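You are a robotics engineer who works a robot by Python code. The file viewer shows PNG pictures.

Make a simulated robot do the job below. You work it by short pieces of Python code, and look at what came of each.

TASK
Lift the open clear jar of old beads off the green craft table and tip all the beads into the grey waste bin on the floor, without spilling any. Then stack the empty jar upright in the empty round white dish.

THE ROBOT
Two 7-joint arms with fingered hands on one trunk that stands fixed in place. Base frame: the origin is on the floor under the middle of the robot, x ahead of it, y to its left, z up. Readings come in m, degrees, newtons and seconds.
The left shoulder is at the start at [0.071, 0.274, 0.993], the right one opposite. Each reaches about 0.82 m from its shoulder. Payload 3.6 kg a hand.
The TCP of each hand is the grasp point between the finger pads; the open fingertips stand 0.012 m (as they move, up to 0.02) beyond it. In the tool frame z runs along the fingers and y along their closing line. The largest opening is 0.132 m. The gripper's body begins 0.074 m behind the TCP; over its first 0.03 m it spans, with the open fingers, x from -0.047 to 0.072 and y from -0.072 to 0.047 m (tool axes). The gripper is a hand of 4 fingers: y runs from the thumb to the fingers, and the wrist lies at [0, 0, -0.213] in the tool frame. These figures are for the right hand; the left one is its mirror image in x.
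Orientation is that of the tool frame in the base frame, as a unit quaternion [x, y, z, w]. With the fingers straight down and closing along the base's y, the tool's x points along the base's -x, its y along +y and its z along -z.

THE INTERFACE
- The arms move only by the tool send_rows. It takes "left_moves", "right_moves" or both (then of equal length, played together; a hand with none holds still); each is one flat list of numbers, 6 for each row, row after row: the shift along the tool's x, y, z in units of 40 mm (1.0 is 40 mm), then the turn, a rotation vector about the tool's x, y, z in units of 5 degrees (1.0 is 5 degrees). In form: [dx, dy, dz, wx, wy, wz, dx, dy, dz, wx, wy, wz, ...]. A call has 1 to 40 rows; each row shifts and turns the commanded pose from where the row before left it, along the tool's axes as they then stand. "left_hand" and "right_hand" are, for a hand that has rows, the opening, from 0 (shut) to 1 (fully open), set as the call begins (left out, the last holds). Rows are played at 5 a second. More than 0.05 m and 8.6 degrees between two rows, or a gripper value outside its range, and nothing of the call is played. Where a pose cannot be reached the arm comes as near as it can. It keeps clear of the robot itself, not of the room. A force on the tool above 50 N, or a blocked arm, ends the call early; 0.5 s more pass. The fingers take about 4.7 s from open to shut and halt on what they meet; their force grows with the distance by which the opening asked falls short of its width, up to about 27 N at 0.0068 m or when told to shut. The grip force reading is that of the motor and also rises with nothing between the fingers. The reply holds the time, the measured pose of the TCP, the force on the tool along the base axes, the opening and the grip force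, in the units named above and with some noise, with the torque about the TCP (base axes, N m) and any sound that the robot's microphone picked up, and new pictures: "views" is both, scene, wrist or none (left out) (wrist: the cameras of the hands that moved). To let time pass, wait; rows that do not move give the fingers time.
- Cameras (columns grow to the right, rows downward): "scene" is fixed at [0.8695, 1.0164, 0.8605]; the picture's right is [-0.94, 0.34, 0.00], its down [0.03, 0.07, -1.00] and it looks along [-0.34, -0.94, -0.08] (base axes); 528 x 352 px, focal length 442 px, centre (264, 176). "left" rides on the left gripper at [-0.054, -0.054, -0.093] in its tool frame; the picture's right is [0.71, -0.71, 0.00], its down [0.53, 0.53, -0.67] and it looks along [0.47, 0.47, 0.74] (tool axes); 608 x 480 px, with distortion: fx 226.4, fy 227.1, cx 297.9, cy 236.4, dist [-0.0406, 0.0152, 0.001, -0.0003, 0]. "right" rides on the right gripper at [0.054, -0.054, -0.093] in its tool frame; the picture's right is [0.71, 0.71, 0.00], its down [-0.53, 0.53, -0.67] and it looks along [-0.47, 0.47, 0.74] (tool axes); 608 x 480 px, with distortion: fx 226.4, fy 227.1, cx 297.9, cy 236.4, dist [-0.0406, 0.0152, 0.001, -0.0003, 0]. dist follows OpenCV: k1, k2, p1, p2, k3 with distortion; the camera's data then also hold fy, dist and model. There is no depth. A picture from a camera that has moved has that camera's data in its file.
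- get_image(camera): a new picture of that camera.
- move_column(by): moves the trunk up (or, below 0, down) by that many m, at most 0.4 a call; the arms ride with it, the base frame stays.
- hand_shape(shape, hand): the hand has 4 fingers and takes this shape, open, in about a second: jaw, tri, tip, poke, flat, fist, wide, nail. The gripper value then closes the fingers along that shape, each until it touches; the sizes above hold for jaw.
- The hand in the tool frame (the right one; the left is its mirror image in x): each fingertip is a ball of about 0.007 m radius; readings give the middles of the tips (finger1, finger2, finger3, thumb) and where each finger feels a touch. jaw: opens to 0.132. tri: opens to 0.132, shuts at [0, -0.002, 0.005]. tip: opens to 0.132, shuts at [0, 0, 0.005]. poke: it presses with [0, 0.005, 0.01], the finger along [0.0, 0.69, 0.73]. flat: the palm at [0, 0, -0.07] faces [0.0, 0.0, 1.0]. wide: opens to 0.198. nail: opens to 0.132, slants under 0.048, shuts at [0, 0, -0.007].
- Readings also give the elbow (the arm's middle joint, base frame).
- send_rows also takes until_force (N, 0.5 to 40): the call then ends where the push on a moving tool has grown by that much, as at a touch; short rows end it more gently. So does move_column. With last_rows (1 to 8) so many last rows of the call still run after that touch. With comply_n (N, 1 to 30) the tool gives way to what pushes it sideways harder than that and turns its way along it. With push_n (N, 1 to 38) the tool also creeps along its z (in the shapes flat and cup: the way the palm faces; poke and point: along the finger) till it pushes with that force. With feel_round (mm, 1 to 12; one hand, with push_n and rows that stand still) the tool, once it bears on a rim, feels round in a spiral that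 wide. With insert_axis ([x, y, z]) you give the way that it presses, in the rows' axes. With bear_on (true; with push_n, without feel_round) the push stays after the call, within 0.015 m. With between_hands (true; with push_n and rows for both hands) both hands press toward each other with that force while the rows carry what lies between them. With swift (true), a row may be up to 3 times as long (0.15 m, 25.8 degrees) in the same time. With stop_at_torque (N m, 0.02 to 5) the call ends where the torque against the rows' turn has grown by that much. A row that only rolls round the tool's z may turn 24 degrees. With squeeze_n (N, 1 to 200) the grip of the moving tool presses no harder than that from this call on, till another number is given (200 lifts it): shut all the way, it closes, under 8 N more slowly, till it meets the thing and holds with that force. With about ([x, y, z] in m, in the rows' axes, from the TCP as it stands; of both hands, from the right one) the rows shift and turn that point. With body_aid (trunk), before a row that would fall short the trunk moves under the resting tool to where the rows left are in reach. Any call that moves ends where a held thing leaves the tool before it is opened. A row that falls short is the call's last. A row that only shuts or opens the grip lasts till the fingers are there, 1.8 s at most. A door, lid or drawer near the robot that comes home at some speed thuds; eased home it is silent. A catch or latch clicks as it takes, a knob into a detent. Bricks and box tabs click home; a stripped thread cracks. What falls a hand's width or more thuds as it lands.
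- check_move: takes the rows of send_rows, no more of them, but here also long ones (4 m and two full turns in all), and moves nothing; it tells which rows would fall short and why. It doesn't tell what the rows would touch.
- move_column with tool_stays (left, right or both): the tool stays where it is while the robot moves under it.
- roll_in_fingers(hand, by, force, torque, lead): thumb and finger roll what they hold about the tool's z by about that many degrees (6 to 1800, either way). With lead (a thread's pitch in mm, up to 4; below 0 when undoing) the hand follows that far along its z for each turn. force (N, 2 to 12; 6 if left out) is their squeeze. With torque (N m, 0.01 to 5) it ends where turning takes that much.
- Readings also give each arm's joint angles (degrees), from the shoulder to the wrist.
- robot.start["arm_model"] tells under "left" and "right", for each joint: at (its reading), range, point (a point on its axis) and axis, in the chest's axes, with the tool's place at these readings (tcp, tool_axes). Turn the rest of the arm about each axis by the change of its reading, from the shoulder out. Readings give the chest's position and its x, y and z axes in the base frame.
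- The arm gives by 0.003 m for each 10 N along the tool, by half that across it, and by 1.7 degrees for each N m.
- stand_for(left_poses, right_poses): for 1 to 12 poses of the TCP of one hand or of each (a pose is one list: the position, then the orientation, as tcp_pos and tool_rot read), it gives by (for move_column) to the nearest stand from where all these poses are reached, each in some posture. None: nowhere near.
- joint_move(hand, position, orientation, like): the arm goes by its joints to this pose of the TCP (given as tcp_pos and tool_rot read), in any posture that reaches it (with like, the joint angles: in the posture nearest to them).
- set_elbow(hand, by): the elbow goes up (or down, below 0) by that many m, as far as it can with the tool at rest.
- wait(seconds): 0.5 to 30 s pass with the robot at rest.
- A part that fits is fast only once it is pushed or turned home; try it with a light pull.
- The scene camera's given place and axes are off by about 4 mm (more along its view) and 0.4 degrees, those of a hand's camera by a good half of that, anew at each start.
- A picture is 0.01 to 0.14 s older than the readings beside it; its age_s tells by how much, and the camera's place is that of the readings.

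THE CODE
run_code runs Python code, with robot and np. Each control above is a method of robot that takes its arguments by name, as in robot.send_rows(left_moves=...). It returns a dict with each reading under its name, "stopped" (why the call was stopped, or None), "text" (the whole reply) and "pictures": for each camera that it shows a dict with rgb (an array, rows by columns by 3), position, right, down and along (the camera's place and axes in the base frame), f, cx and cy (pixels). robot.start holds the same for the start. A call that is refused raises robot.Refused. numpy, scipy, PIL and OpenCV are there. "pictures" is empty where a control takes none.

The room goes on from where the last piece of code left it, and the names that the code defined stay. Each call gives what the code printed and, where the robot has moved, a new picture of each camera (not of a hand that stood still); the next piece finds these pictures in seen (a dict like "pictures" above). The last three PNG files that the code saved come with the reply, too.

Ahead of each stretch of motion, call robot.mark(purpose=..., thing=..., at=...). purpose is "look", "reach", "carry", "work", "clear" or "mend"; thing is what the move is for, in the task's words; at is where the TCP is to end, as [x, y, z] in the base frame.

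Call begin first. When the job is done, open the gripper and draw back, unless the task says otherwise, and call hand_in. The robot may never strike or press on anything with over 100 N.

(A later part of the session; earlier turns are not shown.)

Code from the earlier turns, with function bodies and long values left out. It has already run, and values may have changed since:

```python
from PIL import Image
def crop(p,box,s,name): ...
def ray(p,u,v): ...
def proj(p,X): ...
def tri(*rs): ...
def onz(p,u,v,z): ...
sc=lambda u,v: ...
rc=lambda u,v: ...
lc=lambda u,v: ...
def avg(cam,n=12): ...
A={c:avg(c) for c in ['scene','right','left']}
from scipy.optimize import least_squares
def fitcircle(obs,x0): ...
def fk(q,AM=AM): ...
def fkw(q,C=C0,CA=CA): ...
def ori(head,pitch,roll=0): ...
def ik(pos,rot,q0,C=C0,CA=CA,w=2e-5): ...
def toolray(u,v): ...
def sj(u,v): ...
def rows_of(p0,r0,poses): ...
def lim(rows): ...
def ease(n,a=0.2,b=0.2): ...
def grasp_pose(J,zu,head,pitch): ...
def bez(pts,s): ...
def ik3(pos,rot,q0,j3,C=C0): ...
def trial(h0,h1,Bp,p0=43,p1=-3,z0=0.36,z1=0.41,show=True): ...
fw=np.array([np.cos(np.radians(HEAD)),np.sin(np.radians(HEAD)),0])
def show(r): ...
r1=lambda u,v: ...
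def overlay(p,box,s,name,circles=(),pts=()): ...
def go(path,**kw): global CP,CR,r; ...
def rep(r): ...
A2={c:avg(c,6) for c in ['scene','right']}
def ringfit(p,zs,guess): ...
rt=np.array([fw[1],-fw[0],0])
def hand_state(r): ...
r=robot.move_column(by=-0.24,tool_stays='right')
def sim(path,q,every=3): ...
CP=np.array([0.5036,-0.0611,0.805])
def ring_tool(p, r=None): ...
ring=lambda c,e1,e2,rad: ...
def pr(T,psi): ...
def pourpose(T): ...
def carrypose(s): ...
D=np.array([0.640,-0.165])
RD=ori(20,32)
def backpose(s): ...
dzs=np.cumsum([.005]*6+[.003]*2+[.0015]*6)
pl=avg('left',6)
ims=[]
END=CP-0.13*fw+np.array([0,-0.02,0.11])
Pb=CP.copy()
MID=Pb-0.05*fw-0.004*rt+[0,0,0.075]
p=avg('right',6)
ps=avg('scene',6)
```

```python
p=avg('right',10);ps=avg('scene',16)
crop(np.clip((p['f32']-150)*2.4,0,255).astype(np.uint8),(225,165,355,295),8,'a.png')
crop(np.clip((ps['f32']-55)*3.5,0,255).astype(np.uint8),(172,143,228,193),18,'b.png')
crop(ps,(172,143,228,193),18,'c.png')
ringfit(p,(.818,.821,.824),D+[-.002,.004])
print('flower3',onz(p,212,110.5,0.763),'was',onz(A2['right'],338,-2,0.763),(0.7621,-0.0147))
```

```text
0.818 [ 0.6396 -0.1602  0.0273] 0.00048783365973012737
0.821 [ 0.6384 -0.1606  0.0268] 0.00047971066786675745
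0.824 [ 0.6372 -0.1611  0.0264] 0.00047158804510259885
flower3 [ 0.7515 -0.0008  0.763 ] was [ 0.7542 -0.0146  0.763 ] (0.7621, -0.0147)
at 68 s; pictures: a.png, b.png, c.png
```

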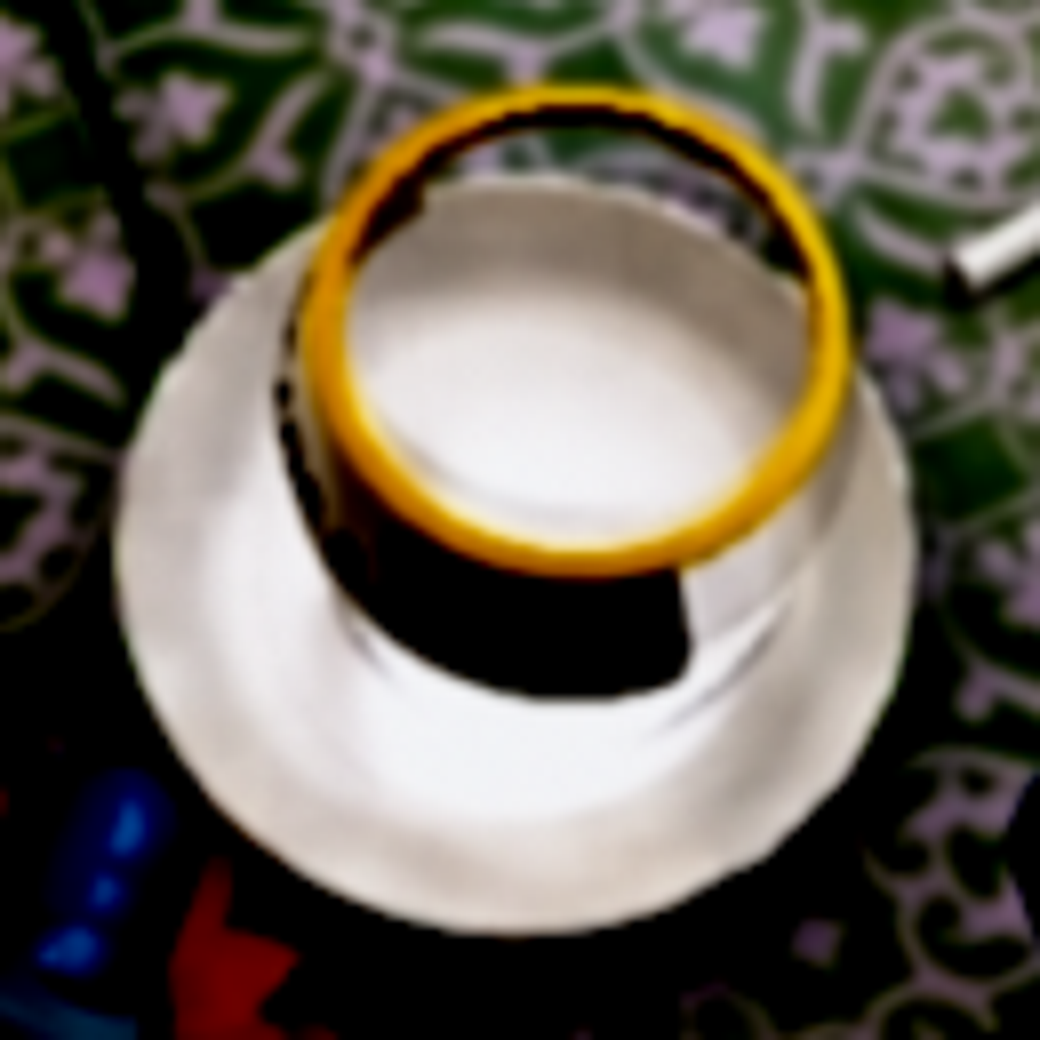

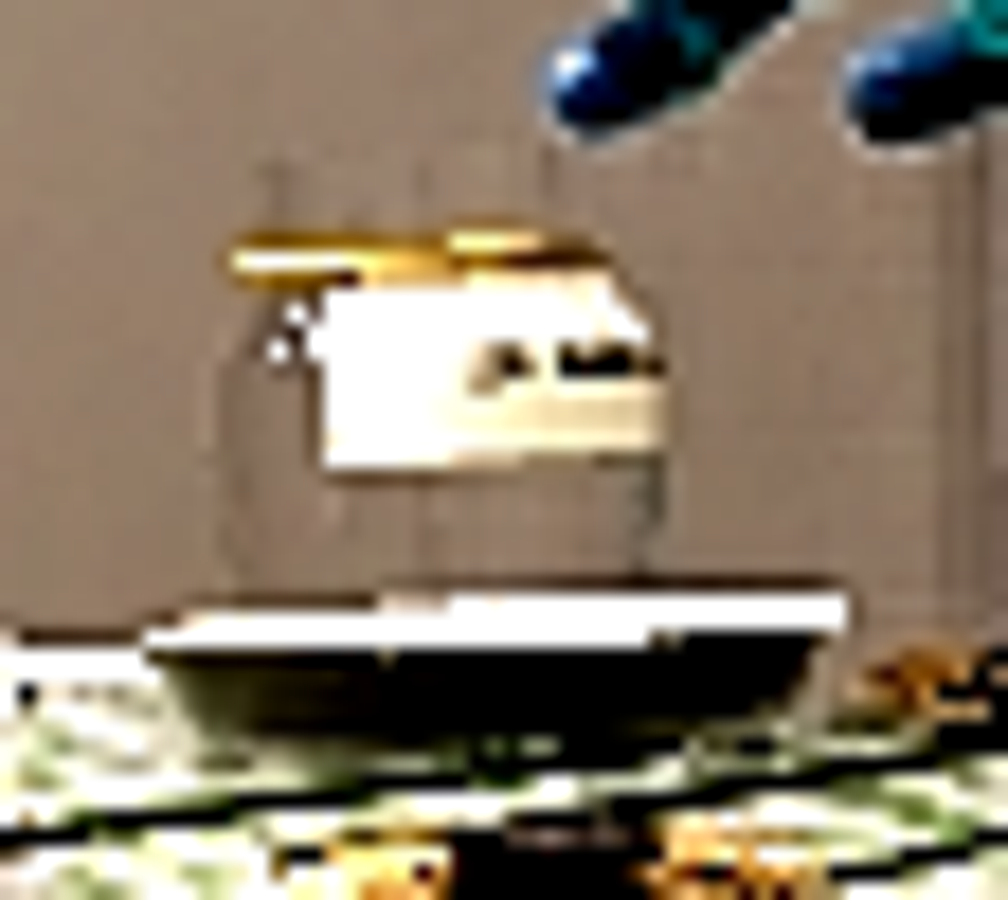

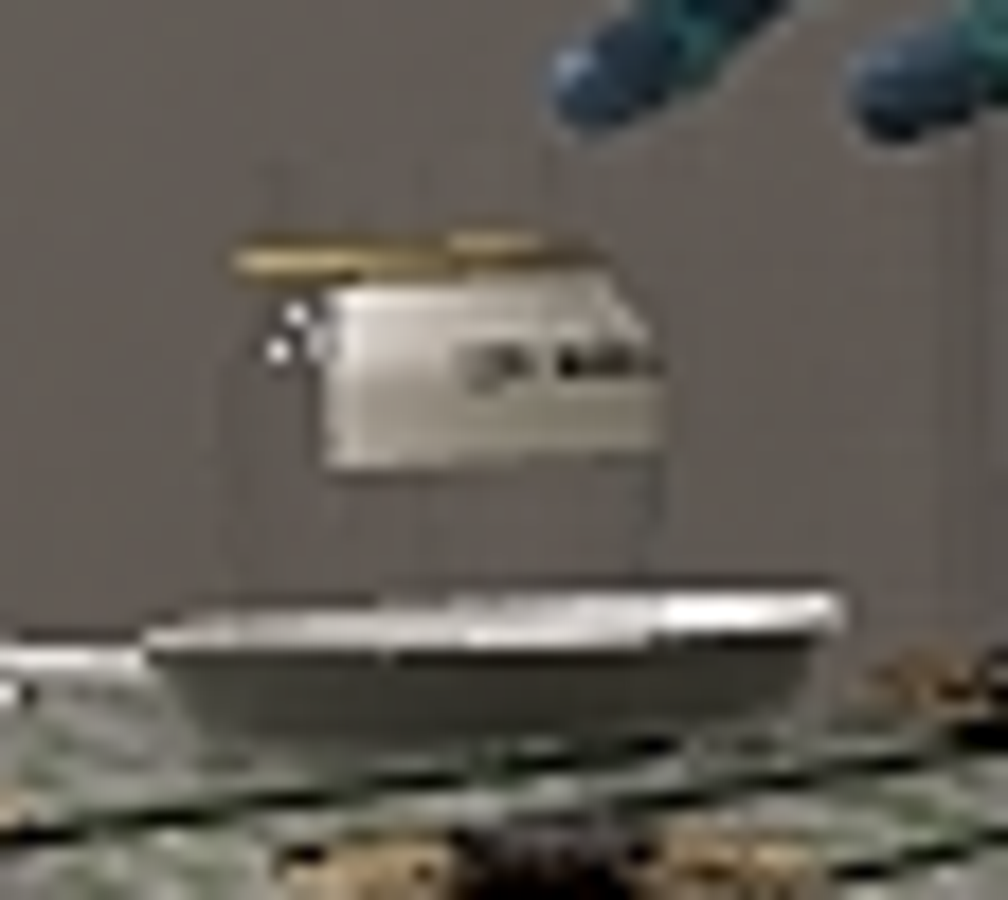

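```python
pts=[(225+u/8-.5,165+v/8-.5) for u,v in [(115,550),(918,550),(520,178),(520,937),(200,325),(225,815),(800,830)]]
X=np.array([onz(p,u,v,0.769) for u,v in pts])
print('dish',least_squares(lambda x:np.hypot(X[:,0]-x[0],X[:,1]-x[1])-x[2],[.64,-.16,.053]).x)
Pc=CP.copy()
go([(Pc+(END-Pc)*s,RD) for s in ease(7,.25,.4)],right_hand=1.0)
p=avg('right',6);ps=avg('scene',6)
crop(p,(0,0,608,480),2,'a.png');crop(ps,(0,110,300,250),4,'b.png');ringfit(p,(.821,),D+[-.002,.004])
```

```text
dish [ 0.63   -0.1548  0.0529]
(7, np.float64(0.0201), np.float64(0.0)) cmd [ 0.5286 -0.225   0.919 ] stopped None
t: 69.6
right_tcp_pos: [0.5289, -0.2254, 0.919]
right_tool_rot: [0.854, -0.188, 0.409, -0.259]
right_force: [-0.2, 0.4, 0.5]
right_moment: [-0.02, -0.01, 0.02]
right_gripper_width: 0.1314
right_gripper_force: 0.0
right_shape: jaw
right_fingertips: [[0.0729, -0.0003, 0.004], [0.0004, 0.0723, 0.0048], [-0.0724, 0.0001, 0.0049], [0.0001, -0.0712, 0.0051]]
right_joint angles: [119.2, 77.3, -24.6, 116.6, -95.9, 97.3, 2.3]
right_elbow: [0.3452, -0.4953, 0.8385]
right joints allow a turn about the tool's z of: [170.0, -170.0]
trunk travel left (down, up): [-0.006, 0.67]
chest position: [0.0975, 0.0007, 0.7285]
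0.821 [ 0.6384 -0.1575  0.0268] 0.0004085101237015206
at 70 s; pictures: scene, right, a.png, b.png
```

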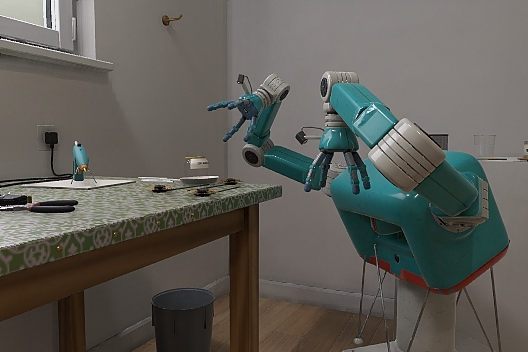

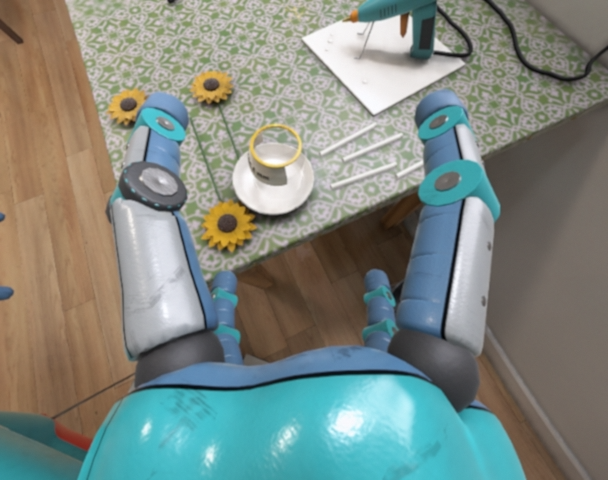

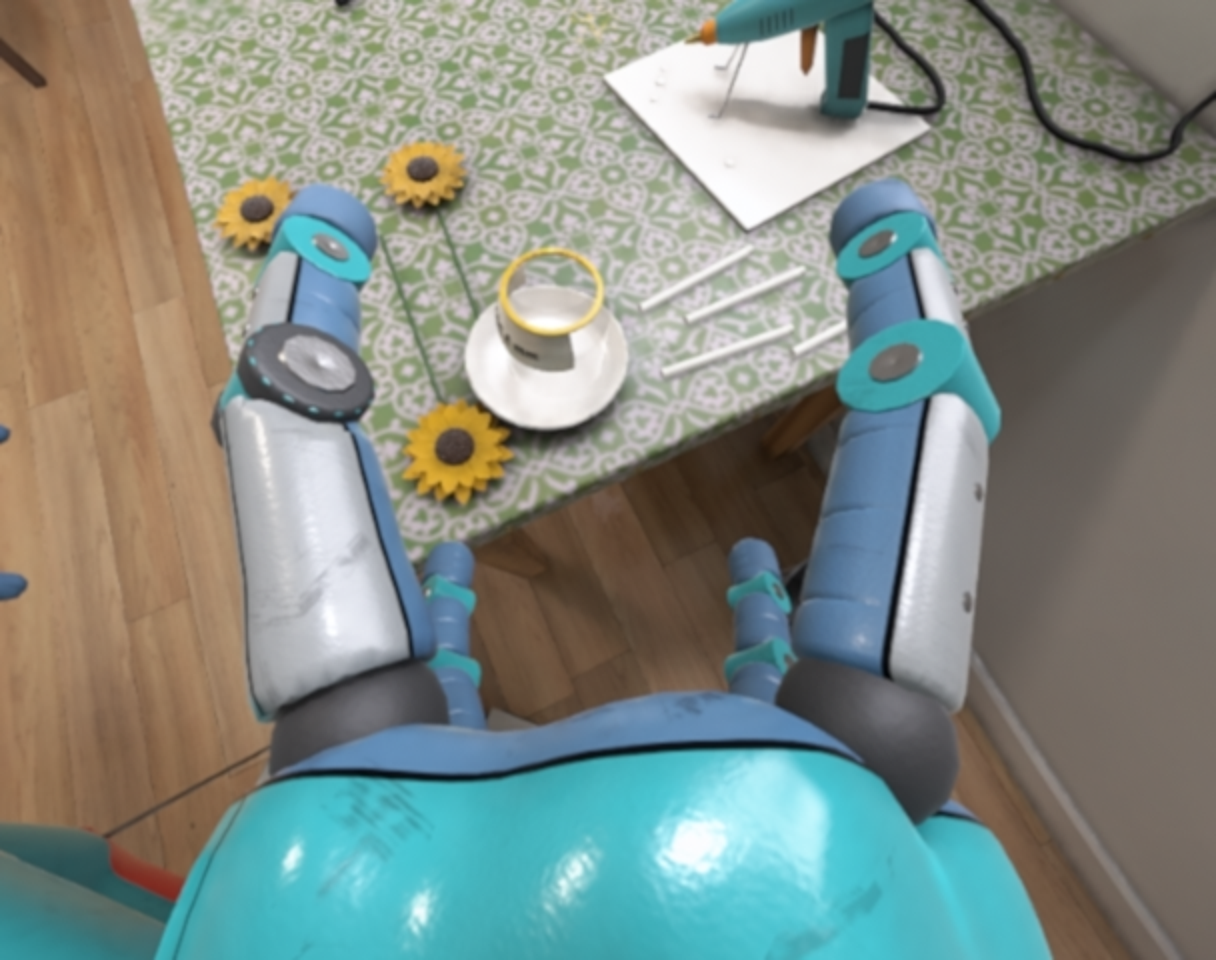

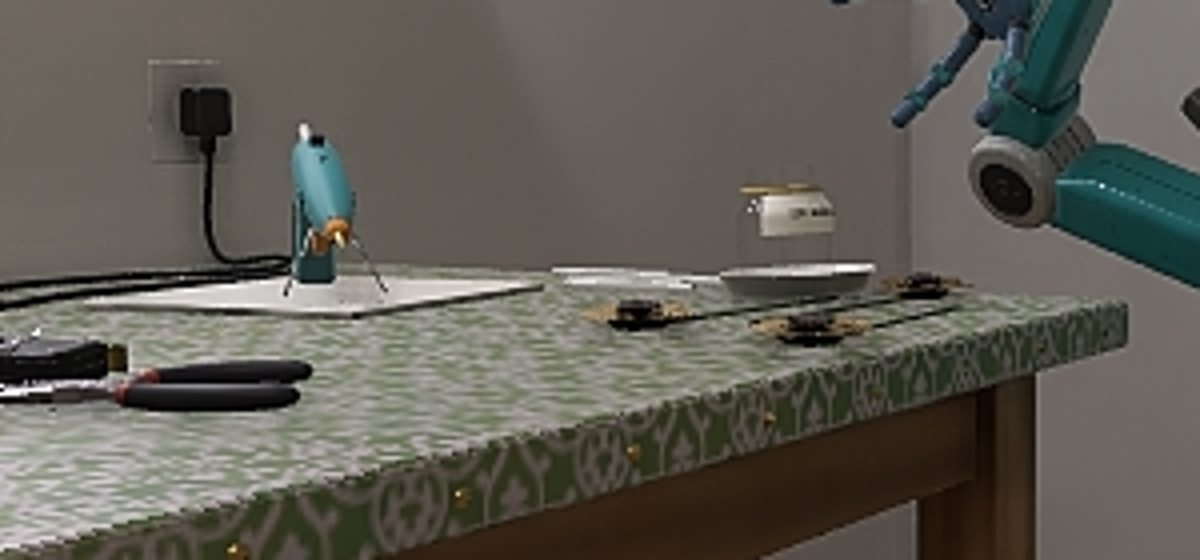

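Request:
hand_in()

```text
Handed in.
```

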